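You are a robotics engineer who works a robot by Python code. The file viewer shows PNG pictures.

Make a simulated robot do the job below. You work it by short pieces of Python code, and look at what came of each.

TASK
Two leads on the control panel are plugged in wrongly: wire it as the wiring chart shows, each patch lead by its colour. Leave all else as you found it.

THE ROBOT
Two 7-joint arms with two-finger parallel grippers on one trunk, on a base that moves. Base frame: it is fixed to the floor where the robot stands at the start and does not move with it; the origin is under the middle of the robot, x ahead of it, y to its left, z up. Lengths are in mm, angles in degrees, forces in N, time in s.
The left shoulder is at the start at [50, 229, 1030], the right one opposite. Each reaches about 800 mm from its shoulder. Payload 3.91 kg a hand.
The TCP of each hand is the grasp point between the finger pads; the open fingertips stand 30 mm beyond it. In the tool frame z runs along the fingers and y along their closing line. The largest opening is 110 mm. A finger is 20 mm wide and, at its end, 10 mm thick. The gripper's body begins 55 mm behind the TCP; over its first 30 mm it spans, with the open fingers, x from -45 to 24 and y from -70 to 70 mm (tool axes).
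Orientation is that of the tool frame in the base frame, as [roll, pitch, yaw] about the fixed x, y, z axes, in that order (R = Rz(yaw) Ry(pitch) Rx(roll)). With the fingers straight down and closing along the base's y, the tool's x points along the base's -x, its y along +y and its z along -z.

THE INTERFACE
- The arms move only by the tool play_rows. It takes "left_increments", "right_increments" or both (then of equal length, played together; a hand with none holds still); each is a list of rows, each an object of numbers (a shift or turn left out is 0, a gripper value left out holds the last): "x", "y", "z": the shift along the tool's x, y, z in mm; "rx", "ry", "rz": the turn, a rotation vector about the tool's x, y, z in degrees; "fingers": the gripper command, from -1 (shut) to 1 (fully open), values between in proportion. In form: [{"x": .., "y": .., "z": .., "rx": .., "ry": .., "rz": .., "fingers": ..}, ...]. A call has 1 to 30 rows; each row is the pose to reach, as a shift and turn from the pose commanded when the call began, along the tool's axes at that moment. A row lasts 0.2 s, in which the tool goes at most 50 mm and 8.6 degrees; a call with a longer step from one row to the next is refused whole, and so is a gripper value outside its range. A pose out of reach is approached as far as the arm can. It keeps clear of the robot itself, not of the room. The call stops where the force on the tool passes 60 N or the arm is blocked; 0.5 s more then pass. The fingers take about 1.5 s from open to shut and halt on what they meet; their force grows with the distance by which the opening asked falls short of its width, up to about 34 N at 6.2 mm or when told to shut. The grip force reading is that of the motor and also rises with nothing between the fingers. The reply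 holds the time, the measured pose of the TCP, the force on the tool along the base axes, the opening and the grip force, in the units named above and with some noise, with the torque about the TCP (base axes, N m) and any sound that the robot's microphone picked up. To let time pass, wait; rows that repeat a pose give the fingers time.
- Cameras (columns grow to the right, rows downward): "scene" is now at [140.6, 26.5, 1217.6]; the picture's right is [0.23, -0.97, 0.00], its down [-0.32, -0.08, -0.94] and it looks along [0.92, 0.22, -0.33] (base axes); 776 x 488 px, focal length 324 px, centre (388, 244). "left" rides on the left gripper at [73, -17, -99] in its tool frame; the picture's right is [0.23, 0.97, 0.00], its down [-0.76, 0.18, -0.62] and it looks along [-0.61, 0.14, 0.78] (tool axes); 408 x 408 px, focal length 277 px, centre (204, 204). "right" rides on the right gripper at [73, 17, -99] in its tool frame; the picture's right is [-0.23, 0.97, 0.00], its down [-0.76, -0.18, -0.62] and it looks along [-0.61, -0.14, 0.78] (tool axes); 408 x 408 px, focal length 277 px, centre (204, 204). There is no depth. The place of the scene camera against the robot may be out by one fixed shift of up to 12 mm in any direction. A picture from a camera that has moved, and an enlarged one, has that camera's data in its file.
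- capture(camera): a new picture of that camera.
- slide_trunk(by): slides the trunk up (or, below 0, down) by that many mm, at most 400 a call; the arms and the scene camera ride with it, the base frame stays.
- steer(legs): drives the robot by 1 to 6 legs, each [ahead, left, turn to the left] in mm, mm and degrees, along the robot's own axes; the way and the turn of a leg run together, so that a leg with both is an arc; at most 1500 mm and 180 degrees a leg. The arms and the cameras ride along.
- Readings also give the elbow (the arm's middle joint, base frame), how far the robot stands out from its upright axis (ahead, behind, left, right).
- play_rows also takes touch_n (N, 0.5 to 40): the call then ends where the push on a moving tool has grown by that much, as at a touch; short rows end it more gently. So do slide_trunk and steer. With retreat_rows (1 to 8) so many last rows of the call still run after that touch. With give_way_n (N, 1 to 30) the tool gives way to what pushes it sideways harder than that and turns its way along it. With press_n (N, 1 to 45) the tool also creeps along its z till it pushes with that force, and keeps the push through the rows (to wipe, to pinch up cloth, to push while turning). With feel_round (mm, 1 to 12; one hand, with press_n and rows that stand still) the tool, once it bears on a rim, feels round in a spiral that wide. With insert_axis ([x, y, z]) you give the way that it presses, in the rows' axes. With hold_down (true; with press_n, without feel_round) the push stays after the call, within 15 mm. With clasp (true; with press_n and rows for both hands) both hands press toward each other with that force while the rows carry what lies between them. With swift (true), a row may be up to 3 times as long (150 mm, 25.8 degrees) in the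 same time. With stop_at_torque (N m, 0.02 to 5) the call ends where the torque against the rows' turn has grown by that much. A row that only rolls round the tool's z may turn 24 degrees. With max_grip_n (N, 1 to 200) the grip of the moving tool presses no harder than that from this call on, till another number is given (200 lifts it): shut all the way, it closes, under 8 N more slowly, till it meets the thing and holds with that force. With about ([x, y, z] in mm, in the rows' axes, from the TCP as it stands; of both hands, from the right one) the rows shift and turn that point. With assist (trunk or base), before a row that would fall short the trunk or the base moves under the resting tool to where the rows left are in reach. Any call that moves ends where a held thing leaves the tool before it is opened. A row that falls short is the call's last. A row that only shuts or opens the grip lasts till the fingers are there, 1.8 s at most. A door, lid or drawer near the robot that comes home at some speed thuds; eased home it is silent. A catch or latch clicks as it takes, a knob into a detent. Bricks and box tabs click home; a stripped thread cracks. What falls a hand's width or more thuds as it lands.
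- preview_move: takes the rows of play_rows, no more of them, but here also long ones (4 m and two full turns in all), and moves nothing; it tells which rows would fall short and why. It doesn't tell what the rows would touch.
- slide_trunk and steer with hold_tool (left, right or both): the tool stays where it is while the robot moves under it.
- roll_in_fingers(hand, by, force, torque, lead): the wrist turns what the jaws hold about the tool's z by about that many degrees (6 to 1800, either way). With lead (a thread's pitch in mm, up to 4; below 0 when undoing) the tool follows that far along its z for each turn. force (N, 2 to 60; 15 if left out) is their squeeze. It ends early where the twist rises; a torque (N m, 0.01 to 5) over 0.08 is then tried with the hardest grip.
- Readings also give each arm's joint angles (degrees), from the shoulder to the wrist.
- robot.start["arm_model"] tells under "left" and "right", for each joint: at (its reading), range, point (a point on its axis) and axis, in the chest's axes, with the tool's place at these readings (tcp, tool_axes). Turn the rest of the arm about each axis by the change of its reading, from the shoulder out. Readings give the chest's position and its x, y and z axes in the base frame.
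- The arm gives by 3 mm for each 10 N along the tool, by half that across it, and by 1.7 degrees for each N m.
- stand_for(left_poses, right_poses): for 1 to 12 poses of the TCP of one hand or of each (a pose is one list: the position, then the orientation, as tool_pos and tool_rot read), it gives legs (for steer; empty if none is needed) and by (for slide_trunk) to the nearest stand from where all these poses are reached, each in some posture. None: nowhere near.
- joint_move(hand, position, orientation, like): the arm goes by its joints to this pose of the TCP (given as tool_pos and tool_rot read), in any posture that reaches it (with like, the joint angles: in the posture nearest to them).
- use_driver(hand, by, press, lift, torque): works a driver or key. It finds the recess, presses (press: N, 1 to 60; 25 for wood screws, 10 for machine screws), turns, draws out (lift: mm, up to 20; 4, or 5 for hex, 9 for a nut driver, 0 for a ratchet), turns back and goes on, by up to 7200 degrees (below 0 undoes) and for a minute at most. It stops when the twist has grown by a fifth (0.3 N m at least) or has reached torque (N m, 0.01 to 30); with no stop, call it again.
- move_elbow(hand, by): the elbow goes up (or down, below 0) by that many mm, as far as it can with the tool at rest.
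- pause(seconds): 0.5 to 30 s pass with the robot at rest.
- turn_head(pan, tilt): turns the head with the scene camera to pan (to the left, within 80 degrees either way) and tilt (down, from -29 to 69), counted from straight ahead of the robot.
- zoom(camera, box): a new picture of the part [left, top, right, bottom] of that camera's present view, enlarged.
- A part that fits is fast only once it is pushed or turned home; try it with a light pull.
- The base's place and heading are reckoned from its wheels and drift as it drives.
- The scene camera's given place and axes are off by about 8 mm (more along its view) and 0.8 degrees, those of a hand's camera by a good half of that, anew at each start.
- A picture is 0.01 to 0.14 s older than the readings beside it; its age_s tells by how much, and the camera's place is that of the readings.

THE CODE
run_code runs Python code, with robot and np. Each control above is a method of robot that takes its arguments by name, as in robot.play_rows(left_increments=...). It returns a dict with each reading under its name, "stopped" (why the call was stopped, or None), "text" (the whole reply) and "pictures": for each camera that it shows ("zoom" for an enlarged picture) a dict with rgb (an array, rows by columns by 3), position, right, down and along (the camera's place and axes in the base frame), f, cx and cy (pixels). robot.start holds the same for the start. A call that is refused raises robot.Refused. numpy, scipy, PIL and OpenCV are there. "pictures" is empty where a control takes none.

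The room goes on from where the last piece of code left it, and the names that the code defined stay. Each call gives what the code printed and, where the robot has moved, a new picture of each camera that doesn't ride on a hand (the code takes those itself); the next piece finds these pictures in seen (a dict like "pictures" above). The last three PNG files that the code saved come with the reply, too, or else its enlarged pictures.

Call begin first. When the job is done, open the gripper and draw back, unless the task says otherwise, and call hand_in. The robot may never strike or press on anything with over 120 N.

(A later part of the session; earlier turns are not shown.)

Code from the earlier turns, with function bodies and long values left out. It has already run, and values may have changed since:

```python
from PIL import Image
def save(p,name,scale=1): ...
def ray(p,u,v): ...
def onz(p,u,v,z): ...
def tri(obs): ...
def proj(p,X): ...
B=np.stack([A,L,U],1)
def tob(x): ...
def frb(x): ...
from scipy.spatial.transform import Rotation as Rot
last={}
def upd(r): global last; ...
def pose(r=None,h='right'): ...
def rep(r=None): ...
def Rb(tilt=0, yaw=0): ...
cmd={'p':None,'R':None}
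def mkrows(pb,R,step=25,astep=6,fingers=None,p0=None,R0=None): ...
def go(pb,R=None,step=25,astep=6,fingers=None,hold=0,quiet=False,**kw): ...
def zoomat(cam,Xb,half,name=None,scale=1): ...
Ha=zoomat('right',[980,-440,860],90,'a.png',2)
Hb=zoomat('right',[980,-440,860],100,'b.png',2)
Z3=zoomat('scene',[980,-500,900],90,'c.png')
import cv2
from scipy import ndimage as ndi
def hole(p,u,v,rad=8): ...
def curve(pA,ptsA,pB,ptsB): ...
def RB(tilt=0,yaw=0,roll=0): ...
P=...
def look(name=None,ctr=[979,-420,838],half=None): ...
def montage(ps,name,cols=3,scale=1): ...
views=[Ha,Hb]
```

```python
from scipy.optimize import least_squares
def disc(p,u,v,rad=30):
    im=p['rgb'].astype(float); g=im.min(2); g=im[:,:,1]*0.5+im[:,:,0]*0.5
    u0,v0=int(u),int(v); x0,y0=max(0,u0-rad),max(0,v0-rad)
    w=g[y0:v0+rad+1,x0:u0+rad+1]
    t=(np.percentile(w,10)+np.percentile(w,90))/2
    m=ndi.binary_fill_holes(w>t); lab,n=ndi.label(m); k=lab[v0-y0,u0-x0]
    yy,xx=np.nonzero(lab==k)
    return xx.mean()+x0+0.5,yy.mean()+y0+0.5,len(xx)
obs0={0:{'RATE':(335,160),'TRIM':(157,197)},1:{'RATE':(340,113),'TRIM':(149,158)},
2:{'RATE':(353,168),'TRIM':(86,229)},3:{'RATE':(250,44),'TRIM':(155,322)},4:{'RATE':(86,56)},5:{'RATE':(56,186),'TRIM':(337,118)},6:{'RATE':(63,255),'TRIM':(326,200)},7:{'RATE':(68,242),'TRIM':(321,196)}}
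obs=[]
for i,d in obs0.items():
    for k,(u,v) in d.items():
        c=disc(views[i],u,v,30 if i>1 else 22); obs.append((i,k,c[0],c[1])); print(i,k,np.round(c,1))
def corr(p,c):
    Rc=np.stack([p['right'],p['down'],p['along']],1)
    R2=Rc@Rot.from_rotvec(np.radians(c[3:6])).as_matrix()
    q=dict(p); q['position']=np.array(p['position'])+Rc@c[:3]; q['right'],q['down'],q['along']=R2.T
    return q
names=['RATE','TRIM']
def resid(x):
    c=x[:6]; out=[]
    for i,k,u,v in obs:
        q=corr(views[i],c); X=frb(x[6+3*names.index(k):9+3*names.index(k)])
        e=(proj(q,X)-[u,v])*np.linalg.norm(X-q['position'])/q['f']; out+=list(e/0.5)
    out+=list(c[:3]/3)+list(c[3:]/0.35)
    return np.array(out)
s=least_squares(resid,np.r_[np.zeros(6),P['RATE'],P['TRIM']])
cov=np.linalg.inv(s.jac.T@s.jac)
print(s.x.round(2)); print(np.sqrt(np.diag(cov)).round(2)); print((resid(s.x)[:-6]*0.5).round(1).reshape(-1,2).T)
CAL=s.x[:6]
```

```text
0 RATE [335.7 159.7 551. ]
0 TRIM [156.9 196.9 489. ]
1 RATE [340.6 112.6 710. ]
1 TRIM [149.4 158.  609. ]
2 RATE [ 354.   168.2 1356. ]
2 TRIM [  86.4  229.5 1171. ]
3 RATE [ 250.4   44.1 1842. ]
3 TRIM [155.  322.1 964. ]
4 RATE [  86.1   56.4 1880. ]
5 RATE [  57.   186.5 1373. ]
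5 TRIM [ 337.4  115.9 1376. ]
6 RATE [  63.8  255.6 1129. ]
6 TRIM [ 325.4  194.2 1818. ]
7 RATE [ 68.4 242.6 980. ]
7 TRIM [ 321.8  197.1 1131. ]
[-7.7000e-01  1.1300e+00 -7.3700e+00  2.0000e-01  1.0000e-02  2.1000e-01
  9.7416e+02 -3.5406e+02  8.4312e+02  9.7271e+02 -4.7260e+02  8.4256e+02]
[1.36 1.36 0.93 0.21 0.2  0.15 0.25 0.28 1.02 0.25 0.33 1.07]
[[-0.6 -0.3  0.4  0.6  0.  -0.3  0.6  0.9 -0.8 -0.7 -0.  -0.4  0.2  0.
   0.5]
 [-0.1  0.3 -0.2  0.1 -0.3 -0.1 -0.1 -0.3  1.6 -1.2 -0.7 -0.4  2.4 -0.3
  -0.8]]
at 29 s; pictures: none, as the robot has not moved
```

```python
def ringfit(p,X0,r0=8.5,it=2,dbg=None):
    # rectify around X0 (bench coords) and fit circle to the outer edge of the light ring; returns pixel of centre
    X0=np.array(X0,float); g=p['rgb'].astype(float)[:,:,:2].mean(2)
    for _ in range(it):
        ang=np.radians(np.arange(0,360,5)); rr=np.arange(r0-2.5,r0+3.01,0.1); E=[]
        for a_ in ang:
            Xs=X0+np.outer(rr,[np.cos(a_),np.sin(a_),0]); uv=np.array([proj(p,frb(x)) for x in Xs])
            val=ndi.map_coordinates(g,[uv[:,1]-0.5,uv[:,0]-0.5],order=1,mode='nearest'); gr=-np.gradient(ndi.gaussian_filter1d(val,2))
            j=gr.argmax()
            if val[max(0,j-10)]-val[min(len(val)-1,j+10)]>45: E.append(Xs[j,:2])
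        E=np.array(E)
        if len(E)<12: return None
        s=least_squares(lambda x:np.r_[np.linalg.norm(E-x[:2],axis=1)-x[2],(x[2]-r0)*1.0],np.r_[X0[:2],r0],loss='cauchy',f_scale=0.15)
        X0[:2]=s.x[:2]
    inl=(np.abs(s.fun[:-1])<0.3).sum()
    return X0,s.x[2],inl
obs=[]
P['RATE']=s.x[6:9].copy();P['TRIM']=s.x[9:12].copy()
for i,d in obs0.items():
    q=corr(views[i],CAL)
    for k in d:
        f=ringfit(q,P[k]); uv=proj(q,frb(f[0])); print(i,k,f[0].round(1),round(f[1],2),f[2]); obs.append((i,k,*uv))
scr={0:(355,86),1:(361,35),2:(383,56),5:(46,256),6:(50,332),7:(52,323)}
for i,uv in scr.items(): obs.append((i,'SCR',uv[0]+.5,uv[1]+.5))
names=['RATE','TRIM','SCR']
s=least_squares(resid,np.r_[CAL,P['RATE'],P['TRIM'],[940,-335,818]],loss='soft_l1')
cov=np.linalg.inv(s.jac.T@s.jac)
np.set_printoptions(suppress=True,linewidth=160)
print(s.x.round(2)); print(np.sqrt(np.diag(cov)).round(2)); print((resid(s.x)[:-6]*0.5).round(1).reshape(-1,2).T)
CAL=s.x[:6].copy();P['RATE']=s.x[6:9].copy();P['TRIM']=s.x[9:12].copy()
for k,l in (('ANGLE',-388),('INPUT',-439),('POWER',-505),('OUTPUT',-538)):
    for i in (0,1,2,3,6,7):
        q=corr(views[i],CAL); X=[973.5,l,843]; uv=proj(q,frb(X))
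        if 25<uv[0]<383 and 25<uv[1]<383:
            f=ringfit(q,X)
            if f: print(k,i,f[0].round(1),round(f[1],2),f[2])
```

```text
0 RATE [ 974.5 -353.5  843.1] 8.64 72
0 TRIM [ 972.7 -472.3  842.6] 8.62 72
1 RATE [ 974.4 -354.4  843.1] 8.61 72
1 TRIM [ 972.7 -473.1  842.6] 8.56 72
2 RATE [ 974.6 -354.1  843.1] 8.53 72
2 TRIM [ 973.  -472.4  842.6] 8.53 72
3 RATE [ 973.8 -354.4  843.1] 8.59 72
3 TRIM [ 972.  -473.3  842.6] 8.59 72
4 RATE [ 975.3 -353.9  843.1] 8.5 72
5 RATE [ 972.9 -354.3  843.1] 8.52 72
5 TRIM [ 971.1 -472.6  842.6] 8.51 51
6 RATE [ 973.7 -354.3  843.1] 8.58 72
6 TRIM [ 971.8 -472.9  842.6] 8.54 61
7 RATE [ 974.  -353.9  843.1] 8.51 72
7 TRIM [ 972.1 -472.   842.6] 8.52 72
[   0.59    1.68   -9.26    0.26   -0.22    0.11  974.14 -353.72  842.02  972.01 -472.86  842.94  940.37 -333.64  815.7 ]
[1.43 1.42 0.95 0.22 0.21 0.14 0.35 0.3  1.35 0.28 0.38 1.08 0.29 0.44 1.23]
[[-0.2 -0.   0.3  0.5  0.2 -0.2  0.5  0.4 -0.8 -0.3  0.  -0.  -0.2  0.3  0.7 -0.7  0.1 -0.1 -0.3 -0.1 -0.1]
 [-0.3 -0.   0.2  0.1 -0.2 -0.3  0.3  0.1  2.2 -0.7 -0.1  0.   0.2 -0.   0.  -0.  -0.1 -0.  -0.   0.1 -0.2]]
ANGLE 0 [ 973.5 -389.4  843. ] 8.66 54
ANGLE 1 [ 973.1 -390.   843. ] 8.61 54
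ANGLE 2 [ 973.5 -389.7  843. ] 8.56 53
ANGLE 3 [ 973.  -389.4  843. ] 8.6 55
ANGLE 6 [ 973.6 -389.6  843. ] 8.63 58
ANGLE 7 [ 973.4 -389.2  843. ] 8.52 54
INPUT 0 [ 972.6 -439.1  843. ] 8.64 54
INPUT 1 [ 972.3 -439.6  843. ] 8.58 54
INPUT 2 [ 972.7 -439.2  843. ] 8.57 53
INPUT 3 [ 972.1 -439.1  843. ] 8.63 54
INPUT 6 [ 972.7 -439.3  843. ] 8.57 56
INPUT 7 [ 972.6 -438.6  843. ] 8.53 54
POWER 0 [ 971.5 -506.6  843. ] 8.62 53
POWER 1 [ 971.3 -507.1  843. ] 8.62 54
POWER 3 [ 971.1 -506.6  843. ] 8.61 53
OUTPUT 0 [ 970.9 -540.4  843. ] 8.6 53
OUTPUT 1 [ 970.8 -540.7  843. ] 8.57 52
at 29 s; pictures: none, as the robot has not moved
```

```python
P.update(ANGLE=np.array([973.4,-389.5,842.5]),INPUT=np.array([972.5,-439.2,842.5]),POWER=np.array([971.3,-506.7,842.5]),OUTPUT=np.array([970.8,-540.5,842.5]))
P['RATE'][2]=P['TRIM'][2]=842.5
def fcmd(w): return 2*w/110-1
def cap(): return corr(robot.capture(camera='right')['pictures']['right'],CAL)
def hz(ctr,mm=60,name=None,scale=2):
    p=robot.capture(camera='right')['pictures']['right']; q=corr(p,CAL)
    d=np.linalg.norm(frb(ctr)-q['position']); half=int(min(203,max(34,277*mm/d)))
    u,v=proj(q,frb(ctr)); u=int(min(max(u,half),408-half)); v=int(min(max(v,half),408-half))
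    z=corr(robot.zoom(camera='right',box=[u-half,v-half,u+half,v+half])['pictures']['zoom'],CAL)
    if name: save(z,name,scale)
    return z
go([960,-440,1100],RB(0,0,180),fingers=fcmd(21)); print(last['stands out'])
go([1010,-540,1090],RB(0,0,180),fingers=fcmd(21)); print(last['stands out'])
upd(robot.pause(seconds=0.5))
Hc=hz([990,-540,900],130,'a.png')
Z4=zoomat('scene',[980,-520,960],130,'b.png')
RT=RB(-20,0,180)
def tcp_for(X,R,d=10):  # TCP so that point X lies on the tool axis d mm short of the fingertips
    return np.array(X,float)-tob(R[:,2])*(30-d)
G=tcp_for(P['OUTPUT']+[0,0,16],RT); print(G)
rows=mkrows(G-tob(RT[:,2])*220,RT,step=60,astep=20)+mkrows(G,RT,step=1000,astep=100)
print(robot.preview_move(right_increments=rows)['text'])
```

```text
stop None | tcp_b [ 960.5 -439.4 1100.5] z_b [-0.     0.003 -1.   ] y_b [ 0.    -1.    -0.003] | F [-1.1 -0.4 -0.2] w 20.7 0.1 | elbow [ 703. -597. 1251.] q [92.7, 42.1, -85.0, 78.0, -89.3, 96.8, 35.4]
   > right joints allow a turn about the tool's z of: [130.0, -200.0]
[646.0, 295.0, 499.0, 486.0]
stop None | tcp_b [1008.5 -540.7 1090.6] z_b [ 0.002  0.003 -1.   ] y_b [ 0.    -1.    -0.003] | F [-0.4  0.5  0.6] w 20.7 0.1 | elbow [ 712. -588. 1249.] q [92.2, 39.8, -85.6, 53.1, -92.0, 95.5, 12.7]
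   > right joints allow a turn about the tool's z of: [160.0, -180.0]
[697.0, 295.0, 499.0, 472.0]
[ 977.64040287 -540.5         877.29385242]
right hand would fall short: row 1, 2 (row 1: the arm is stretched; short by 25.0 mm and 12.0 degrees; the last pose is in reach with the trunk moved by -50.0 mm; with assist the robot looks for a place from which the rows are in reach)
at 33 s; pictures: scene, a.png, b.png
```

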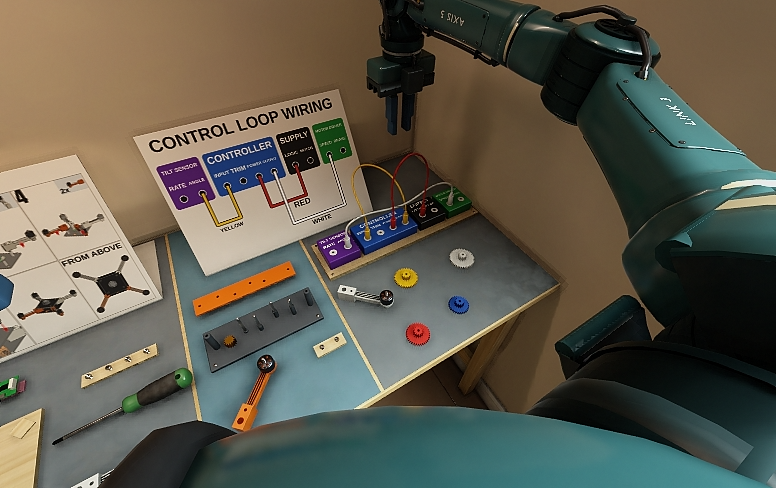

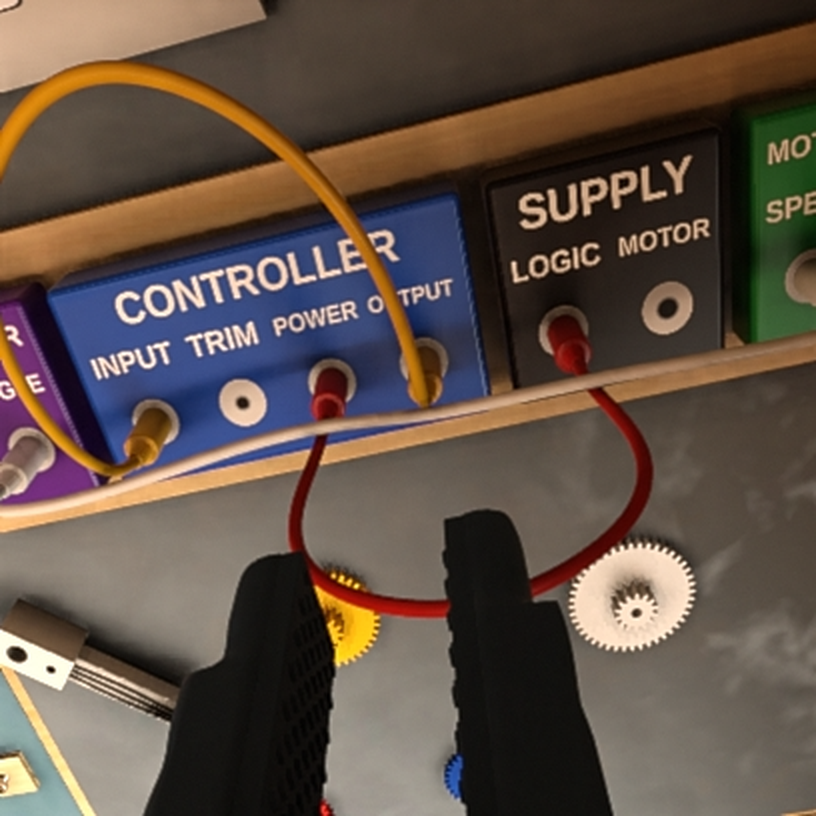

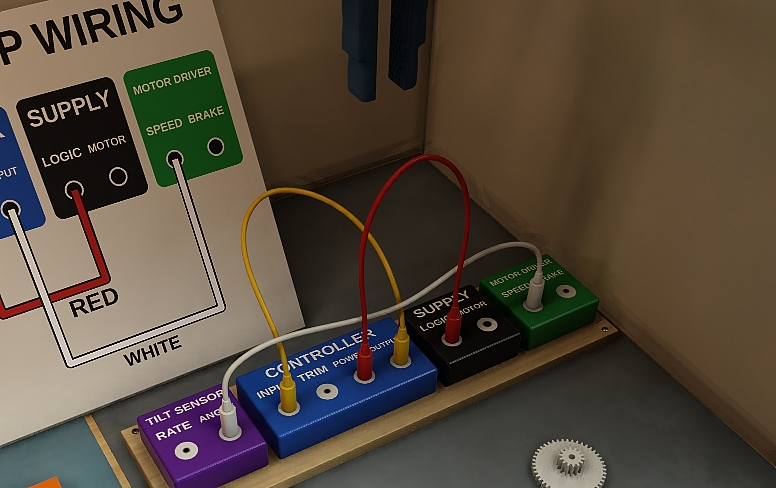

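```python
H=cap(); save(H,'a.png',2)
r=robot.stand_for(right_poses=[list(frb(x))+list(Rot.from_matrix(RT).as_euler('xyz',degrees=True)) for x in (G,G+[90,0,210],G+[70,100,120],G+[3,187,0])]); print(r if not isinstance(r,dict) else r['text'])
# turn the idle left hand so that its camera looks back at the trunk
pl,Rl=pose(h='left'); print(tob(pl),last['left_joint angles'])
```

```text
legs: [[75.0, -75.0, 0.0], [0.0, 0.0, 15.0]]
by: -100.0
[ 730.9161964   -12.41748127 1249.5       ] [104.2, 43.8, -63.5, 120.8, -60.3, 114.3, -93.9]
at 33 s; pictures: scene, a.png
```

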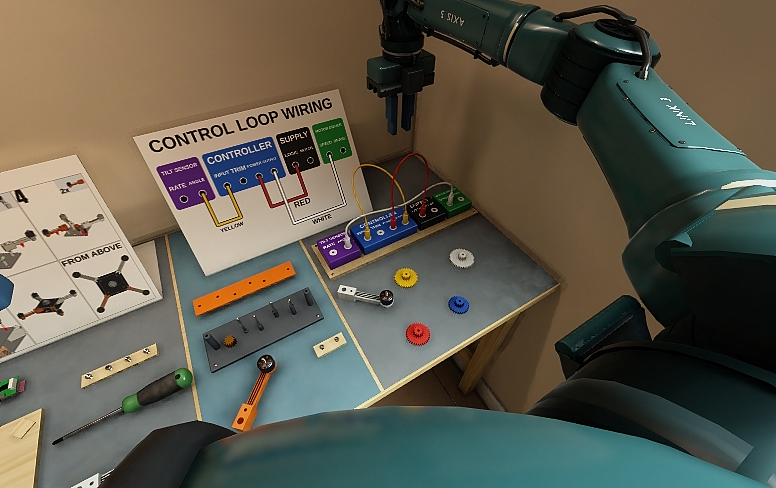

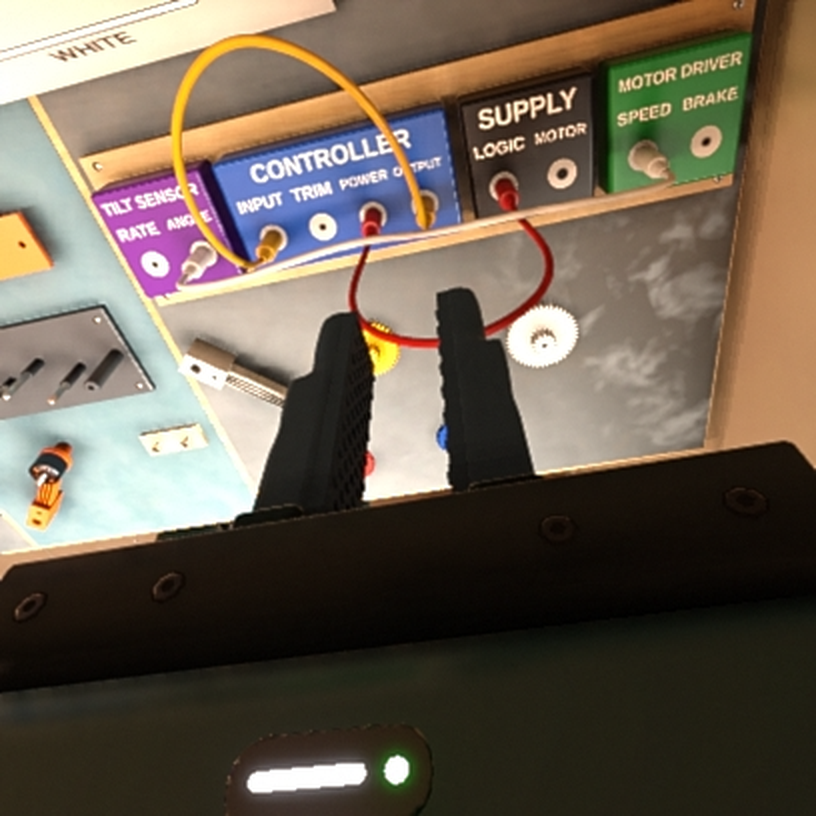

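```python
rows=[{'rz':-140*i/18} for i in range(1,19)]
r=upd(robot.play_rows(left_increments=rows)); print(r['stopped'],r['left_joint angles'])
HL=robot.capture(camera='left')['pictures']['left']; save(HL,'a.png',2)
```

```text
None [133.0, 47.4, -96.7, 120.7, -52.0, 96.9, 34.1]
at 37 s; pictures: scene, a.png
```

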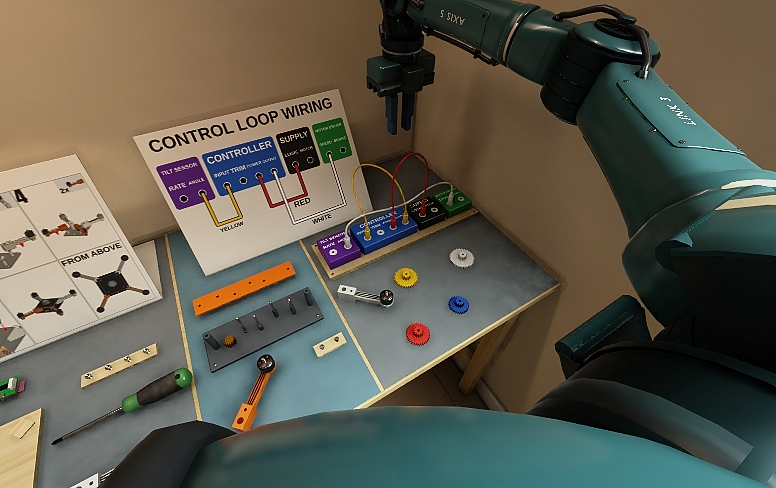

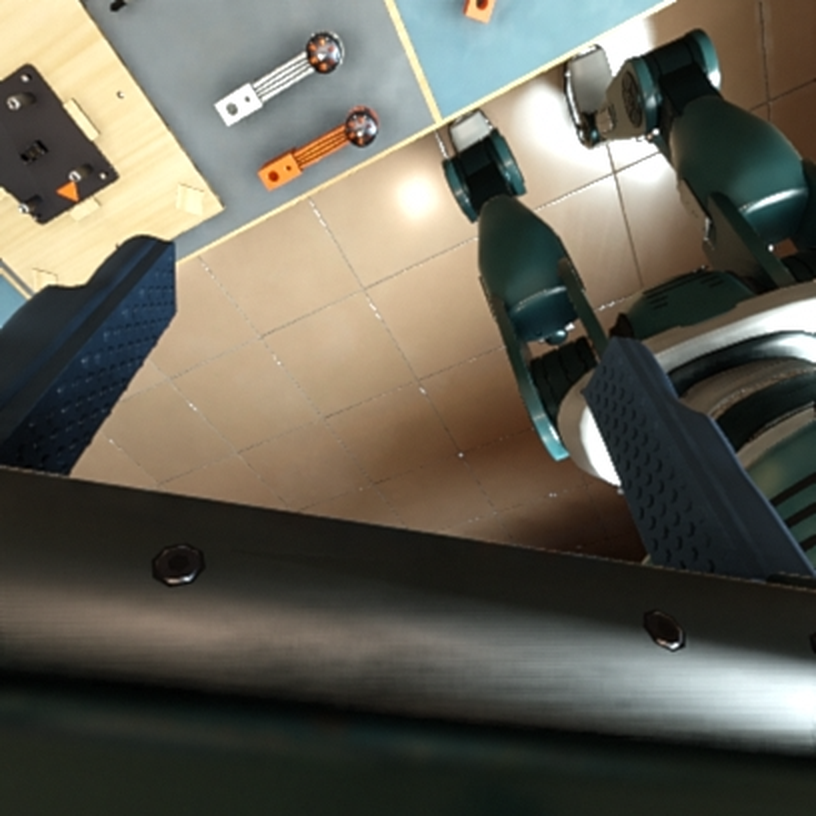

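```python
for nm,uv,zs in [('edge',(440,122),(810,)),('edge2',(670,5),(810,)),('pelvis',(700,272),(750,850,900)),('waist',(790,290),(850,900,950)),('knee',(475,150),(400,450,500)),('thigh',(505,200),(500,600,700)),('foot',(585,45),(0,))]:
    print(nm,[tob(onz(HL,uv[0]/2,uv[1]/2,z)).round() for z in zs])
print(tob(last['chest position']))
```

```text
edge [array([690., -23., 810.])]
edge2 [array([ 682., -220.,  810.])]
pelvis [array([ 396., -221.,  750.]), array([ 464., -192.,  850.]), array([ 497., -177.,  900.])]
waist [array([ 403., -267.,  850.]), array([ 443., -245.,  900.]), array([ 483., -223.,  950.])]
knee [array([544., -37., 400.]), array([557., -38., 450.]), array([571., -38., 500.])]
thigh [array([485., -51., 500.]), array([522., -50., 600.]), array([559., -50., 700.])]
foot [array([ 517., -312.,    0.])]
[ 416.56115177 -171.45243315 1240.4       ]
at 37 s; pictures: none, as the robot has not moved
```

```python
go([935,-560,1110],RB(0,0,180)); print(last['stands out'])
r=upd(robot.steer(legs=[[100,40,0]],touch_n=15)); rep(); print(r['robot x, y, heading'],tob(r['chest position']),r['stands out'])
cmd['p'],cmd['R']=pose()
upd(robot.turn_head(pan=-38,tilt=52))
go([1020,-470,1085],RB(0,0,180)); print(last['stands out'])
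upd(robot.pause(seconds=0.5))
Hd=hz([975,-450,843],120,'a.png')
```

```text
stop None | tcp_b [ 934.5 -558.5 1110. ] z_b [ 0.007  0.002 -1.   ] y_b [-0.002 -1.    -0.002] | F [-0.5  0.7 -0.1] w 20.7 0.1 | elbow [ 649. -649. 1250.] q [93.4, 56.1, -83.7, 78.0, -90.1, 98.9, 21.4]
   > right joints allow a turn about the tool's z of: [150.0, -190.0]
[622.0, 295.0, 505.0, 536.0]
stop None | tcp_b [1035.3 -521.4 1111.1] z_b [ 0.007  0.002 -1.   ] y_b [-0.002 -1.    -0.002] | F [0. 0. 0.] w 20.7 0.1 | elbow [ 749. -610. 1250.] q [93.4, 56.0, -83.7, 77.8, -90.1, 98.9, 21.3]
[519.8, 118.6, 26.7] [ 516.30194288 -132.79244623 1238.6       ] [623.0, 295.0, 505.0, 536.0]
stop None | tcp_b [1020.1 -467.9 1083.4] z_b [ 0.     0.002 -1.   ] y_b [-0.002 -1.    -0.002] | F [ 0.2 -0.   0.3] w 20.7 0.2 | elbow [ 757. -607. 1241.] q [90.2, 55.1, -83.9, 87.1, -90.0, 96.2, 31.4]
   > right joints allow a turn about the tool's z of: [140.0, -200.0]
[608.0, 295.0, 505.0, 535.0]
at 44 s; pictures: scene, a.png
```

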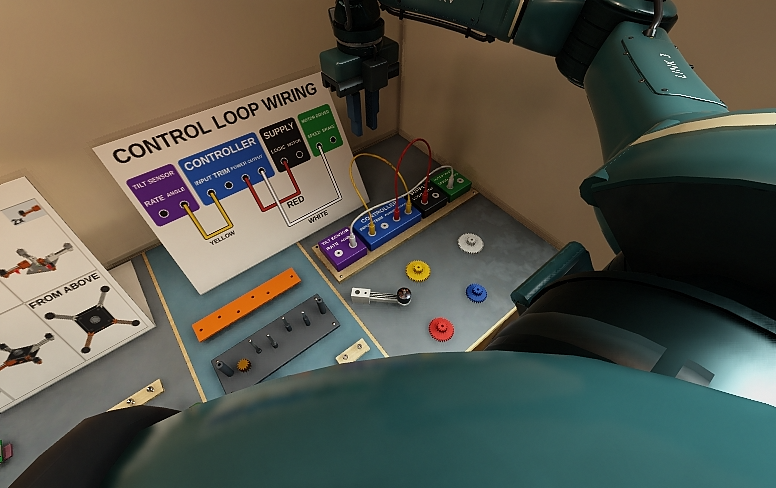

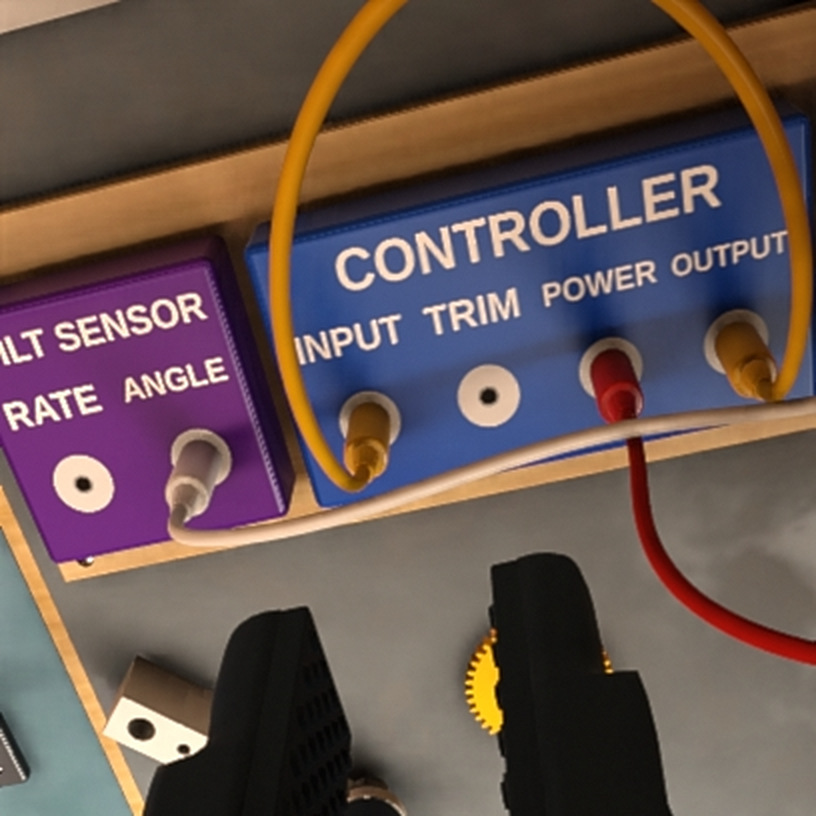

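```python
def measure(q,keys=None,guess=None):
    out={}
    for k in (keys or P):
        X=P[k].copy() if guess is None or k not in guess else tob(onz(q,*guess[k],842.5))
        uv=proj(q,frb(X))
        if 15<uv[0]<393 and 15<uv[1]<393:
            f=ringfit(q,X,it=3)
            if f: out[k]=f[0]; print(k,f[0].round(1),'d',(f[0]-P[k]).round(1),round(f[1],2),f[2])
    return out
m=measure(Hd,['RATE','ANGLE','INPUT','TRIM','POWER','OUTPUT'],{'RATE':(41.5,242),'ANGLE':(100,230),'INPUT':(185,211),'TRIM':(244.5,198),'POWER':(305,185),'OUTPUT':(368,171)})
def overlay(q,name,extra=(),w=None,scale=2,r=None):
    r=r or last
    im=cv2.resize(q['rgb'].astype(np.uint8),None,fx=scale,fy=scale,interpolation=cv2.INTER_CUBIC)
    p,R=pose(r); w=r['right_grip_width'] if w is None else w
    def pt(X): return tuple(int(round(c*scale)) for c in proj(q,X))
    for sy in (-1,1):
        c=[p+R@np.array([x,sy*w/2,z]) for x,z in((10,0),(10,30),(-10,30),(-10,0))]
        for a_,b_ in zip(c[:-1],c[1:]): cv2.line(im,pt(a_),pt(b_),(0,255,0),1)
    for X in extra: cv2.drawMarker(im,pt(frb(X)),(0,255,255),cv2.MARKER_CROSS,12,1)
    Image.fromarray(im).save(name)
p,R=pose()
Hf=hz(tob(p+R[:,2]*20),35)
Hf2=dict(Hf); Hf2['rgb']=np.clip((Hf['rgb']/255.)**0.5*255,0,255)
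overlay(Hf2,'a.png')
```

```text
RATE [ 975.7 -353.4  842.5] d [1.6 0.3 0. ] 8.64 72
ANGLE [ 975.1 -389.2  842.5] d [1.7 0.3 0. ] 8.63 57
INPUT [ 974.3 -438.9  842.5] d [1.8 0.3 0. ] 8.57 52
TRIM [ 973.7 -472.7  842.5] d [1.7 0.2 0. ] 8.58 72
POWER [ 973.2 -506.4  842.5] d [1.9 0.3 0. ] 8.53 46
OUTPUT [ 972.7 -540.2  842.5] d [1.9 0.3 0. ] 8.55 28
at 44 s; pictures: a.png
```

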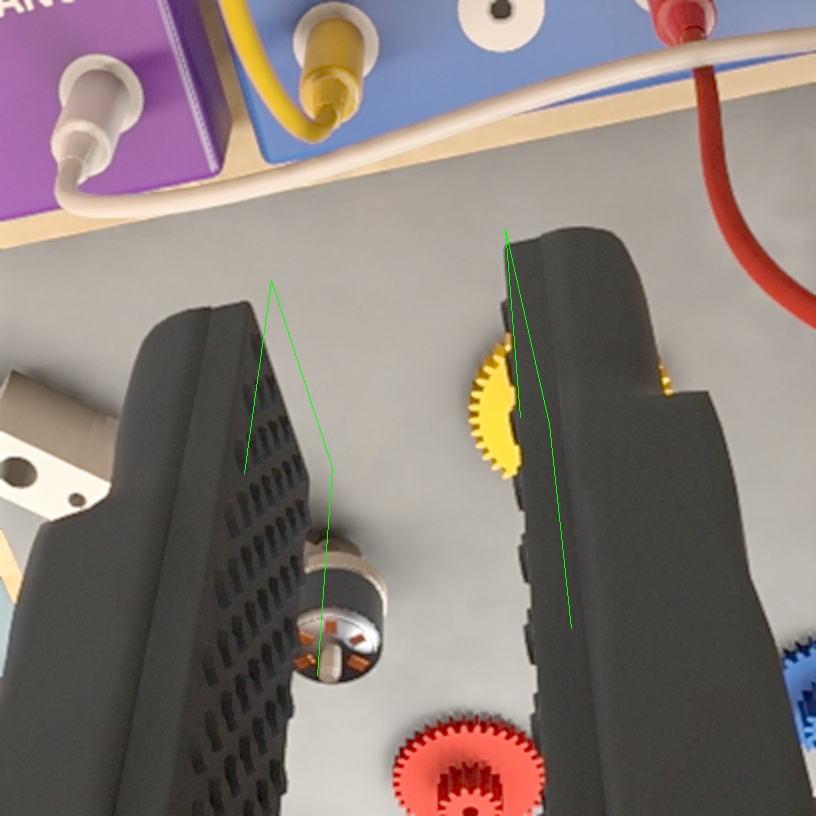

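```python
for k in P: P[k]=P[k]+[1.8,0.3,0]
print(curve(Hd,np.array([(782,396),(800,330),(800,250),(785,160),(750,80),(690,10)])/2,Hc,np.array([(424,404),(405,330),(370,250),(330,190),(270,135),(200,92),(110,73)])/2))
print('red',curve(Hd,np.array([(636,450),(645,530),(690,597),(750,632),(810,650)])/2,Hc,np.array([(322,432),(300,490),(297,540),(330,585),(390,606),(440,608),(540,586)])/2))
def gx(X,R,d=10,**kw): return go(tcp_for(X,R,d),R,**kw)
gx([1045,-538,1065],RB(0,0,180)); print(last['stands out'])
gx([1040,-536,985],RB(-12,0,180),step=15); print(last['stands out'])
hz([990,-540,880],90,'a.png'); zoomat('scene',[1000,-520,950],130,'b.png');
```

```text
[[ 978. -541.  898.]
 [ 999. -542.  919.]
 [1019. -540.  931.]
 [1038. -536.  941.]
 [1053. -530.  950.]
 [1066. -520.  958.]]
red [[ 973. -506.  899.]
 [ 973. -503.  940.]
 [ 973. -508.  972.]
 [ 976. -515.  995.]
 [ 979. -523. 1008.]]
stop None | tcp_b [1045.5 -537.1 1085.4] z_b [-0.002  0.007 -1.   ] y_b [-0.    -1.    -0.007] | F [-0.1 -0.2  0. ] w 20.7 0.1 | elbow [ 756. -605. 1242.] q [90.1, 55.3, -83.5, 73.3, -91.4, 96.3, 17.3]
   > right joints allow a turn about the tool's z of: [150.0, -190.0]
[633.0, 295.0, 505.0, 533.0]
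stop None | tcp_b [1043.7 -536.2 1006. ] z_b [-0.213  0.002 -0.977] y_b [-0.002 -1.    -0.002] | F [0.4 0.  0.3] w 20.7 0.2 | elbow [ 788. -574. 1213.] q [83.1, 46.8, -86.9, 58.9, -90.4, 97.9, 11.6]
   > right joints allow a turn about the tool's z of: [160.0, -180.0]
[654.0, 295.0, 505.0, 501.0]
at 47 s; pictures: scene, a.png, b.png
```

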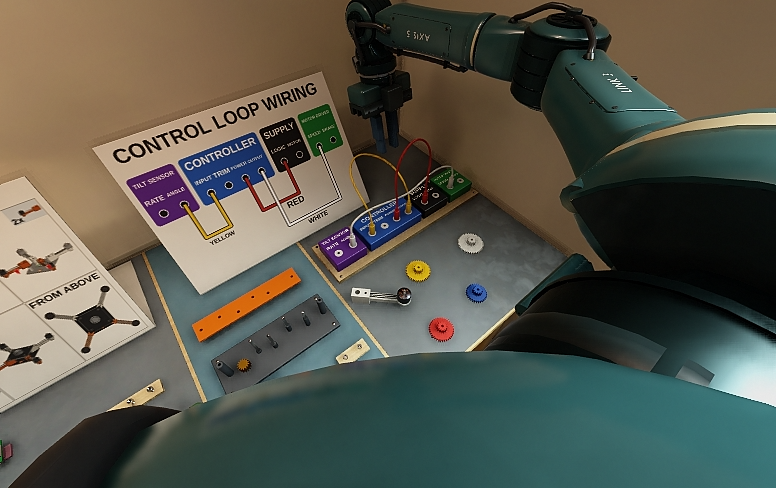

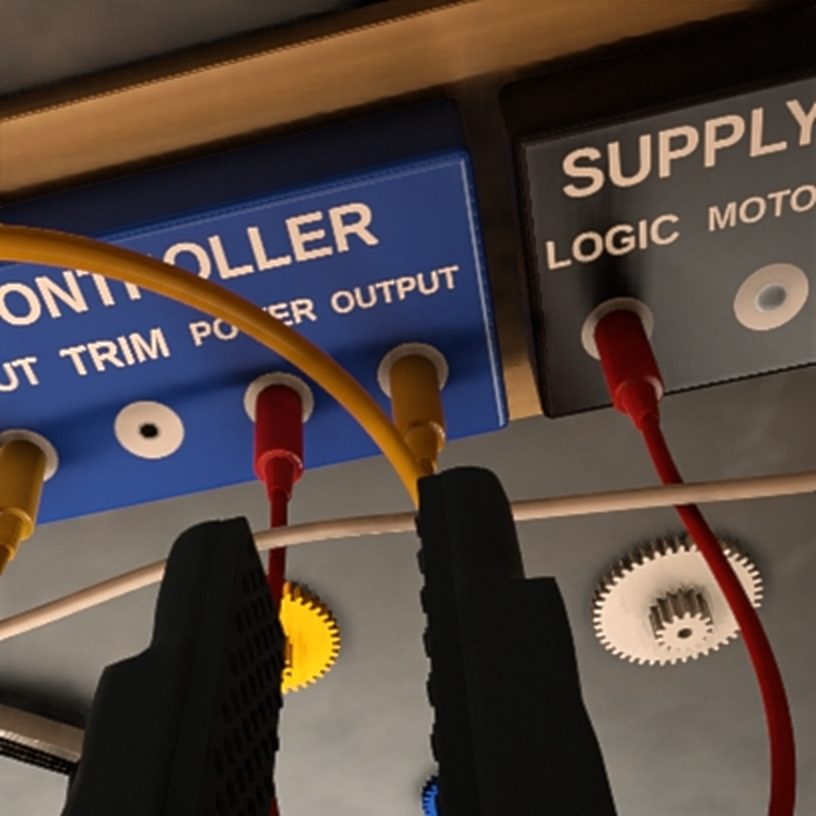

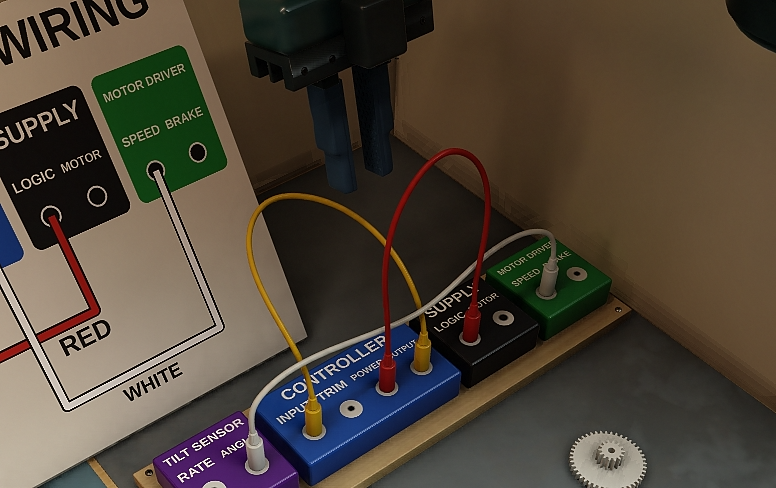

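```python
gx([1018,-539.5,930],RT,step=8)
gx([996,-540.2,885],RT,step=6,touch_n=5); print(last['stands out'])
He=hz(P['OUTPUT']+[0,0,15],55); overlay(He,'a.png',[P['OUTPUT'],P['OUTPUT']+[0,0,16]]); zoomat('scene',[990,-520,920],100,'b.png');
```

```text
stop None | tcp_b [1025.4 -539.   947.8] z_b [-0.349 -0.001 -0.937] y_b [-0.001 -1.     0.002] | F [-0.2 -0.1  0.5] w 20.7 0.0 | elbow [ 798. -563. 1189.] q [77.6, 43.0, -89.0, 51.9, -89.7, 98.6, 8.4]
   > right joints allow a turn about the tool's z of: [160.0, -180.0]
stop None | tcp_b [1002.4 -539.1  902.7] z_b [-0.347 -0.001 -0.938] y_b [-0.001 -1.     0.002] | F [0.2 0.2 0. ] w 20.7 0.0 | elbow [ 783. -573. 1170.] q [72.5, 45.7, -89.5, 56.4, -90.1, 93.1, 10.3]
   > right joints allow a turn about the tool's z of: [160.0, -180.0]
[624.0, 295.0, 505.0, 495.0]
at 51 s; pictures: scene, a.png, b.png
```

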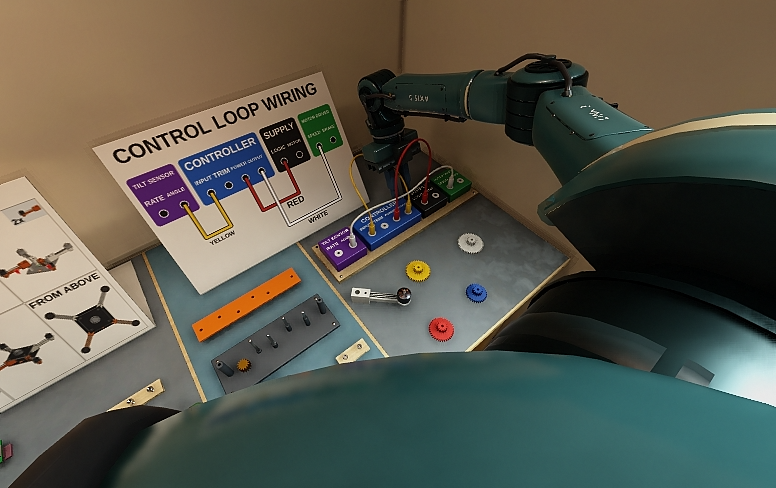

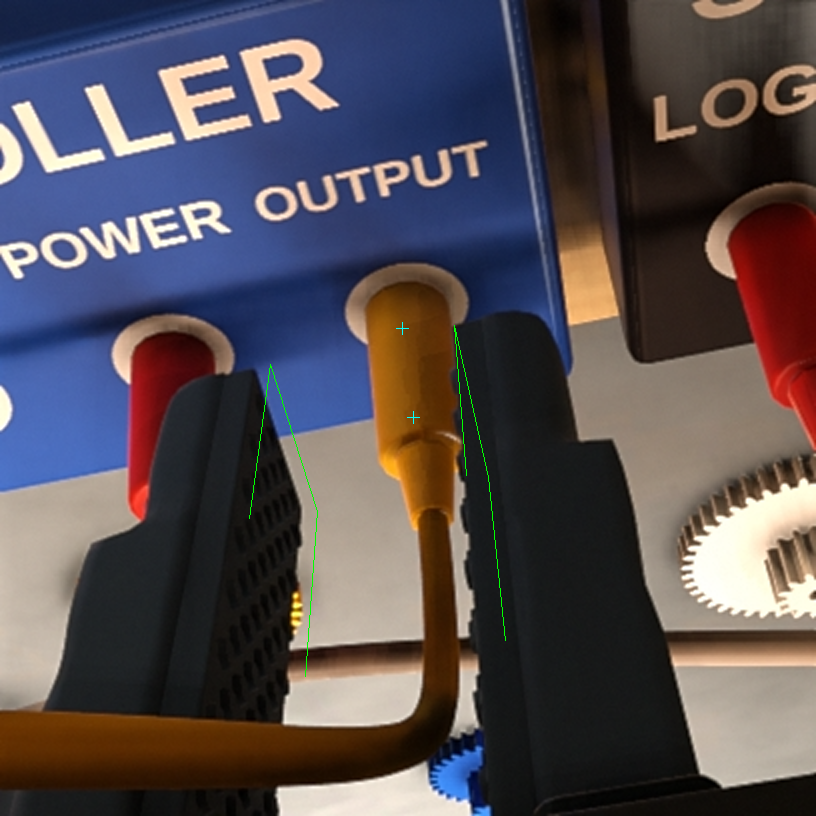

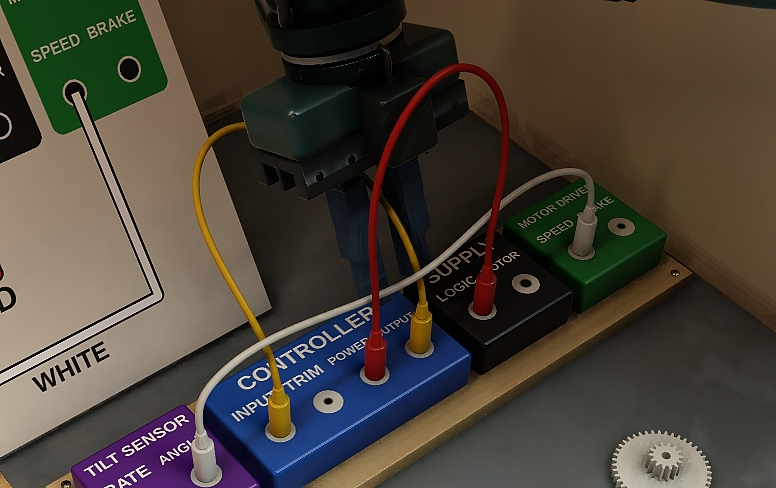

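```python
def uncorr(q,c):
    R2=np.stack([q['right'],q['down'],q['along']],1); Rc=R2@Rot.from_rotvec(np.radians(c[3:6])).as_matrix().T
    p=dict(q); p['position']=q['position']-Rc@c[:3]; p['right'],p['down'],p['along']=Rc.T; return p
KEYS=['RATE','ANGLE','INPUT','TRIM','POWER','OUTPUT']
OB=[]  # (raw view, stance, key, u, v)
def addobs(q,stance,shift=(0,0,0),keys=KEYS,minin=30):
    raw=uncorr(q,CAL)
    for k in keys:
        X=P[k]+shift; uv=proj(q,frb(X))
        if 15<uv[0]<393 and 15<uv[1]<393:
            f=ringfit(q,X,it=3)
            if f and f[2]>=minin and abs(f[1]-8.55)<0.25: OB.append((raw,stance,k,*proj(q,frb(f[0])))); print(k,(f[0]-X).round(1)[:2],round(f[1],2),f[2],end=' | ')
    print()
for i in (0,1,2,3,5,6,7): addobs(corr(views[i],CAL),0,(-1.8,-0.3,0))
addobs(Hc,0,(-1.8,-0.3,0)); addobs(Hd,1); addobs(He,1,(1.5,0,0),minin=25)
pF,RF=pose(); FOB=[(uncorr(He,CAL),pF,RF,last['right_grip_width'],(254/2,370/2),(455/2,325/2))]
def bundle():
    def res(x):
        c=x[:6]; z=x[6]; out=[]
        for raw,st,k,u,v in OB:
            i=KEYS.index(k); X=np.r_[x[7+2*i:9+2*i],z]
            if st==0: X=X+x[19:22]
            q=corr(raw,c); X=frb(X); out+=list((proj(q,X)-[u,v])*np.linalg.norm(X-q['position'])/q['f']/0.5)
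        for raw,p,R,w,uvl,uvr in FOB:
            q=corr(raw,c)
            for sy,uv in ((-1,uvl),(1,uvr)):
                X=p+R@np.array([10,sy*(w/2+x[22]),30]); e=(proj(q,X)-uv)*np.linalg.norm(X-q['position'])/q['f']; out+=[e[0]/0.3,e[1]/0.7]
        out+=list(c[:3]/4)+list(c[3:]/0.4)+[x[21]/0.5]
        return np.array(out)
    s=least_squares(res,np.r_[CAL,842.5,np.concatenate([P[k][:2] for k in KEYS]),-1.8,-0.3,0,0.5],loss='soft_l1')
    print('cal',s.x[:6].round(2),'z',s.x[6].round(2),'shift',s.x[19:].round(2),'rms',np.sqrt((s.fun**2).mean()).round(2)); print(s.x[7:19].reshape(-1,2).round(1).T); print(s.fun[-20:].round(1))
    return s.x
x=bundle()
```

```text
RATE [0.1 0.1] 8.67 72 | ANGLE [0.3 0.1] 8.67 54 | INPUT [0.3 0. ] 8.65 54 | TRIM [ 0.2 -0.1] 8.66 72 | POWER [ 0.4 -0.1] 8.63 53 | OUTPUT [ 0.3 -0.1] 8.62 53 | 
RATE [-0.4 -0.3] 8.66 72 | ANGLE [-0.2 -0.4] 8.63 54 | INPUT [-0.1 -0.4] 8.59 54 | TRIM [-0.1 -0.5] 8.6 72 | POWER [ 0.1 -0.4] 8.62 54 | OUTPUT [ 0.1 -0.3] 8.58 51 | 
RATE [-0.  -0.2] 8.59 72 | ANGLE [ 0.2 -0.2] 8.58 53 | INPUT [ 0.4 -0. ] 8.59 53 | TRIM [ 0.4 -0.1] 8.58 72 | 
RATE [-0.5  0.1] 8.63 72 | ANGLE [-0.4  0. ] 8.61 55 | INPUT [-0.3 -0. ] 8.64 54 | TRIM [-0.4 -0.2] 8.63 72 | POWER [-0.2 -0.1] 8.62 53 | 
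RATE [-0.5 -0.1] 8.6 72 | ANGLE [-0.3 -0. ] 8.55 51 | INPUT [-0.1  0. ] 8.56 46 | TRIM [-0.1 -0. ] 8.53 51 | 
RATE [-0.  -0.1] 8.65 72 | ANGLE [ 0.3 -0.1] 8.64 60 | INPUT [ 0.3 -0.1] 8.59 56 | TRIM [ 0.2 -0.3] 8.59 61 | 
RATE [-0.1  0.2] 8.58 72 | ANGLE [0.1 0.4] 8.52 54 | INPUT [0.2 0.5] 8.54 54 | TRIM [0.2 0.5] 8.57 72 | 
INPUT [ 0.  -0.6] 8.67 52 | TRIM [ 0.1 -0.7] 8.61 72 | POWER [ 0.3 -0.6] 8.62 52 | OUTPUT [ 0.3 -0.6] 8.58 34 | 
RATE [-0.2 -0. ] 8.64 72 | ANGLE [-0.1  0. ] 8.63 57 | INPUT [0. 0.] 8.57 52 | TRIM [-0.1 -0.1] 8.58 72 | POWER [ 0.1 -0. ] 8.54 46 | 
POWER [ 1.8 -2.1] 8.4 48 | OUTPUT [ 1.8 -1.4] 8.4 52 | 
cal [ 1.75  2.99 -9.95  0.44 -0.39  0.09] z 841.37 shift [-1.53 -0.41  0.42  1.04] rms 0.69
[[ 975.6  975.   974.1  973.6  972.9  972.6]
 [-353.1 -389.  -438.9 -472.9 -506.9 -540.9]]
[-0.2  0.1 -0.4  0.3 -0.2 -1.6  2.5 -1.3  2.2  0.5 -1.6  0.5 -1.3  0.4  0.7 -2.5  1.1 -1.   0.2  0.8]
at 51 s; pictures: none, as the robot has not moved
```

```python
CAL=x[:6].copy(); ZS=float(x[6])
for i,k in enumerate(KEYS): P[k]=np.r_[x[7+2*i:9+2*i],ZS]
upd(robot.pause(seconds=1)); rep()
He2=hz(P['OUTPUT']+[0,10,10],60); m=measure(He2,['POWER','OUTPUT'])
gx([983,-541.3,869],RT,step=4,touch_n=5,hold=2)
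He3=hz(P['OUTPUT']+[0,15,10],60); m=measure(He3,['TRIM','POWER','OUTPUT'])
overlay(He3,'a.png',[P['OUTPUT'],P['OUTPUT']+[0,0,16]]); zoomat('scene',[980,-530,880],60,'b.png');
```

```text
stop None | tcp_b [1002.3 -539.3  902.8] z_b [-0.349 -0.001 -0.937] y_b [-0.001 -1.     0.002] | F [ 0.3  0.2 -0.2] w 20.7 0.0 | elbow [ 783. -573. 1170.] q [72.5, 45.7, -89.5, 56.4, -90.1, 93.2, 10.3]
POWER [ 974.4 -508.3  841.4] d [ 1.5 -1.4  0. ] 8.5 49
OUTPUT [ 973.9 -542.   841.4] d [ 1.3 -1.   0. ] 8.51 51
stop None | tcp_b [ 990.4 -539.7  887.9] z_b [-0.349 -0.001 -0.937] y_b [-0.001 -1.     0.002] | F [ 0.1  0.  -0.1] w 20.7 0.0 | elbow [ 773. -578. 1163.] q [70.5, 47.4, -89.7, 59.2, -90.3, 91.1, 11.3]
   > right joints allow a turn about the tool's z of: [160.0, -180.0]
TRIM [ 973.9 -472.6  841.4] d [0.3 0.3 0. ] 8.69 72
POWER [ 973.5 -506.6  841.4] d [0.5 0.3 0. ] 8.59 42
OUTPUT [ 972.9 -540.6  841.4] d [0.4 0.3 0. ] 8.6 42
at 54 s; pictures: scene, a.png, b.png
```

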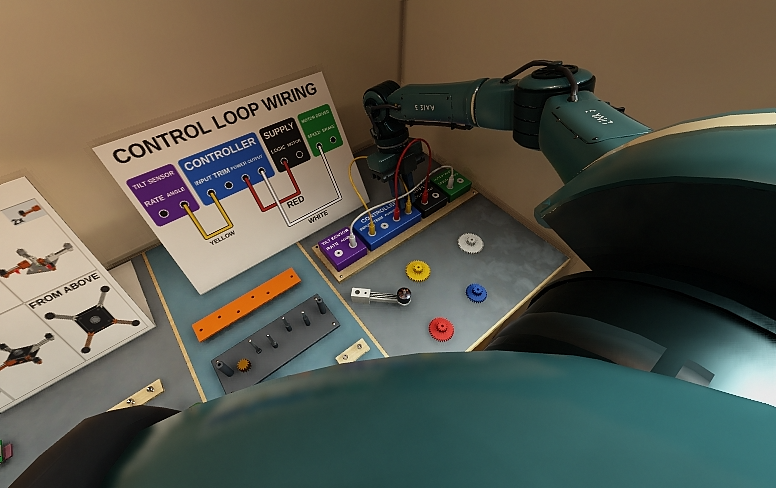

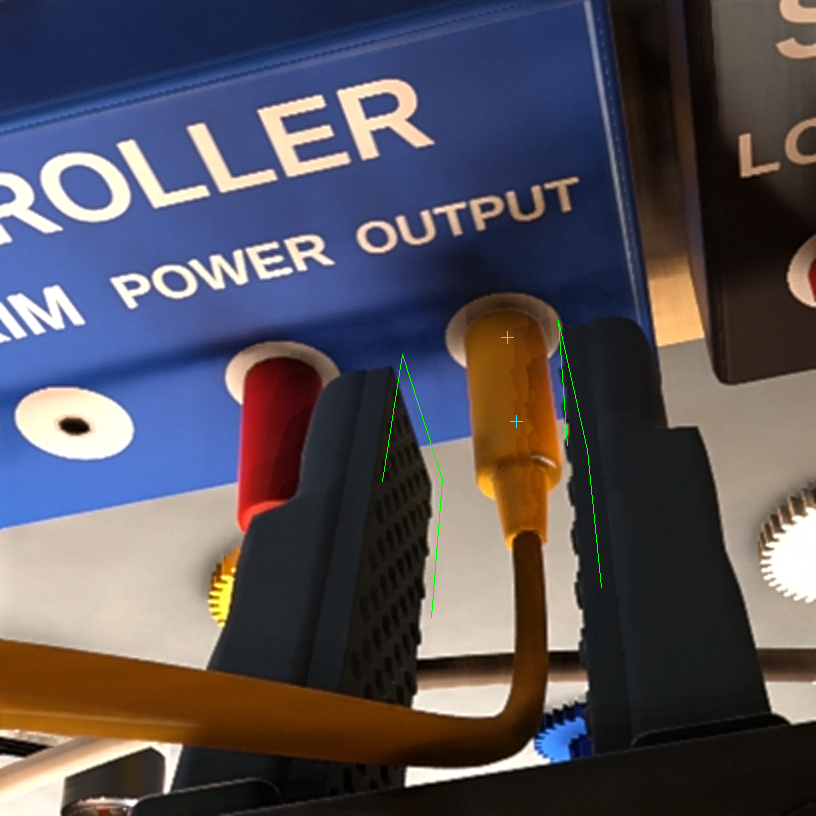

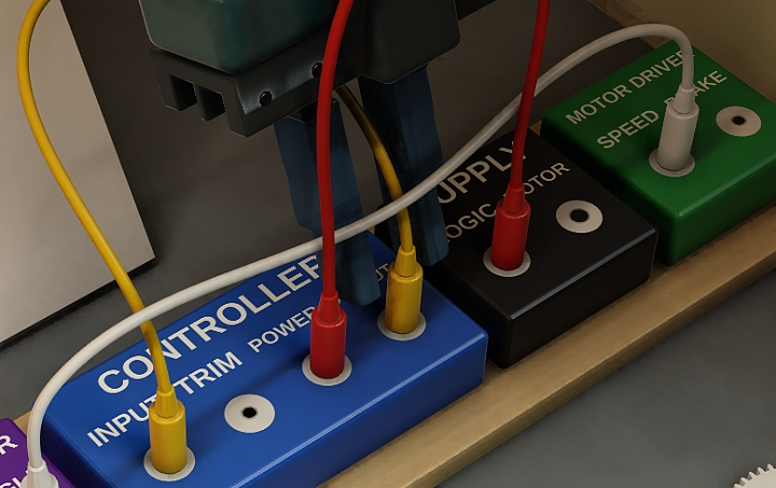

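```python
def sync(): cmd['p'],cmd['R']=pose()
sync()
gx(m['OUTPUT']+[0,0,16],RT,step=3,touch_n=5,hold=3)
He4=hz(P['OUTPUT']+[0,15,10],60); m4=measure(He4,['TRIM','POWER','OUTPUT'])
p,R=pose(); print('socket in tool',(R.T@(frb(P['OUTPUT']+m4['TRIM']-P['TRIM']+[0,0,16])-p)).round(1))
overlay(He4,'a.png',[P['OUTPUT'],P['OUTPUT']+[0,0,16]]); zoomat('scene',[980,-530,900],80,'b.png');
```

```text
stop None | tcp_b [ 978.3 -541.6  875.6] z_b [-0.342  0.005 -0.94 ] y_b [-0.    -1.    -0.005] | F [0.8 0.7 0.1] w 20.7 0.0 | elbow [ 765. -586. 1162.] q [68.8, 49.0, -89.7, 61.5, -90.3, 89.1, 11.9]
   > right joints allow a turn about the tool's z of: [160.0, -180.0]
TRIM [ 972.8 -473.1  841.4] d [-0.8 -0.2  0. ] 8.65 72
POWER [ 972.3 -507.   841.4] d [-0.7 -0.1  0. ] 8.6 51
OUTPUT [ 971.6 -540.9  841.4] d [-0.9  0.1  0. ] 8.56 22
socket in tool [ 0.1 -0.4 19.4]
at 56 s; pictures: scene, a.png, b.png
```

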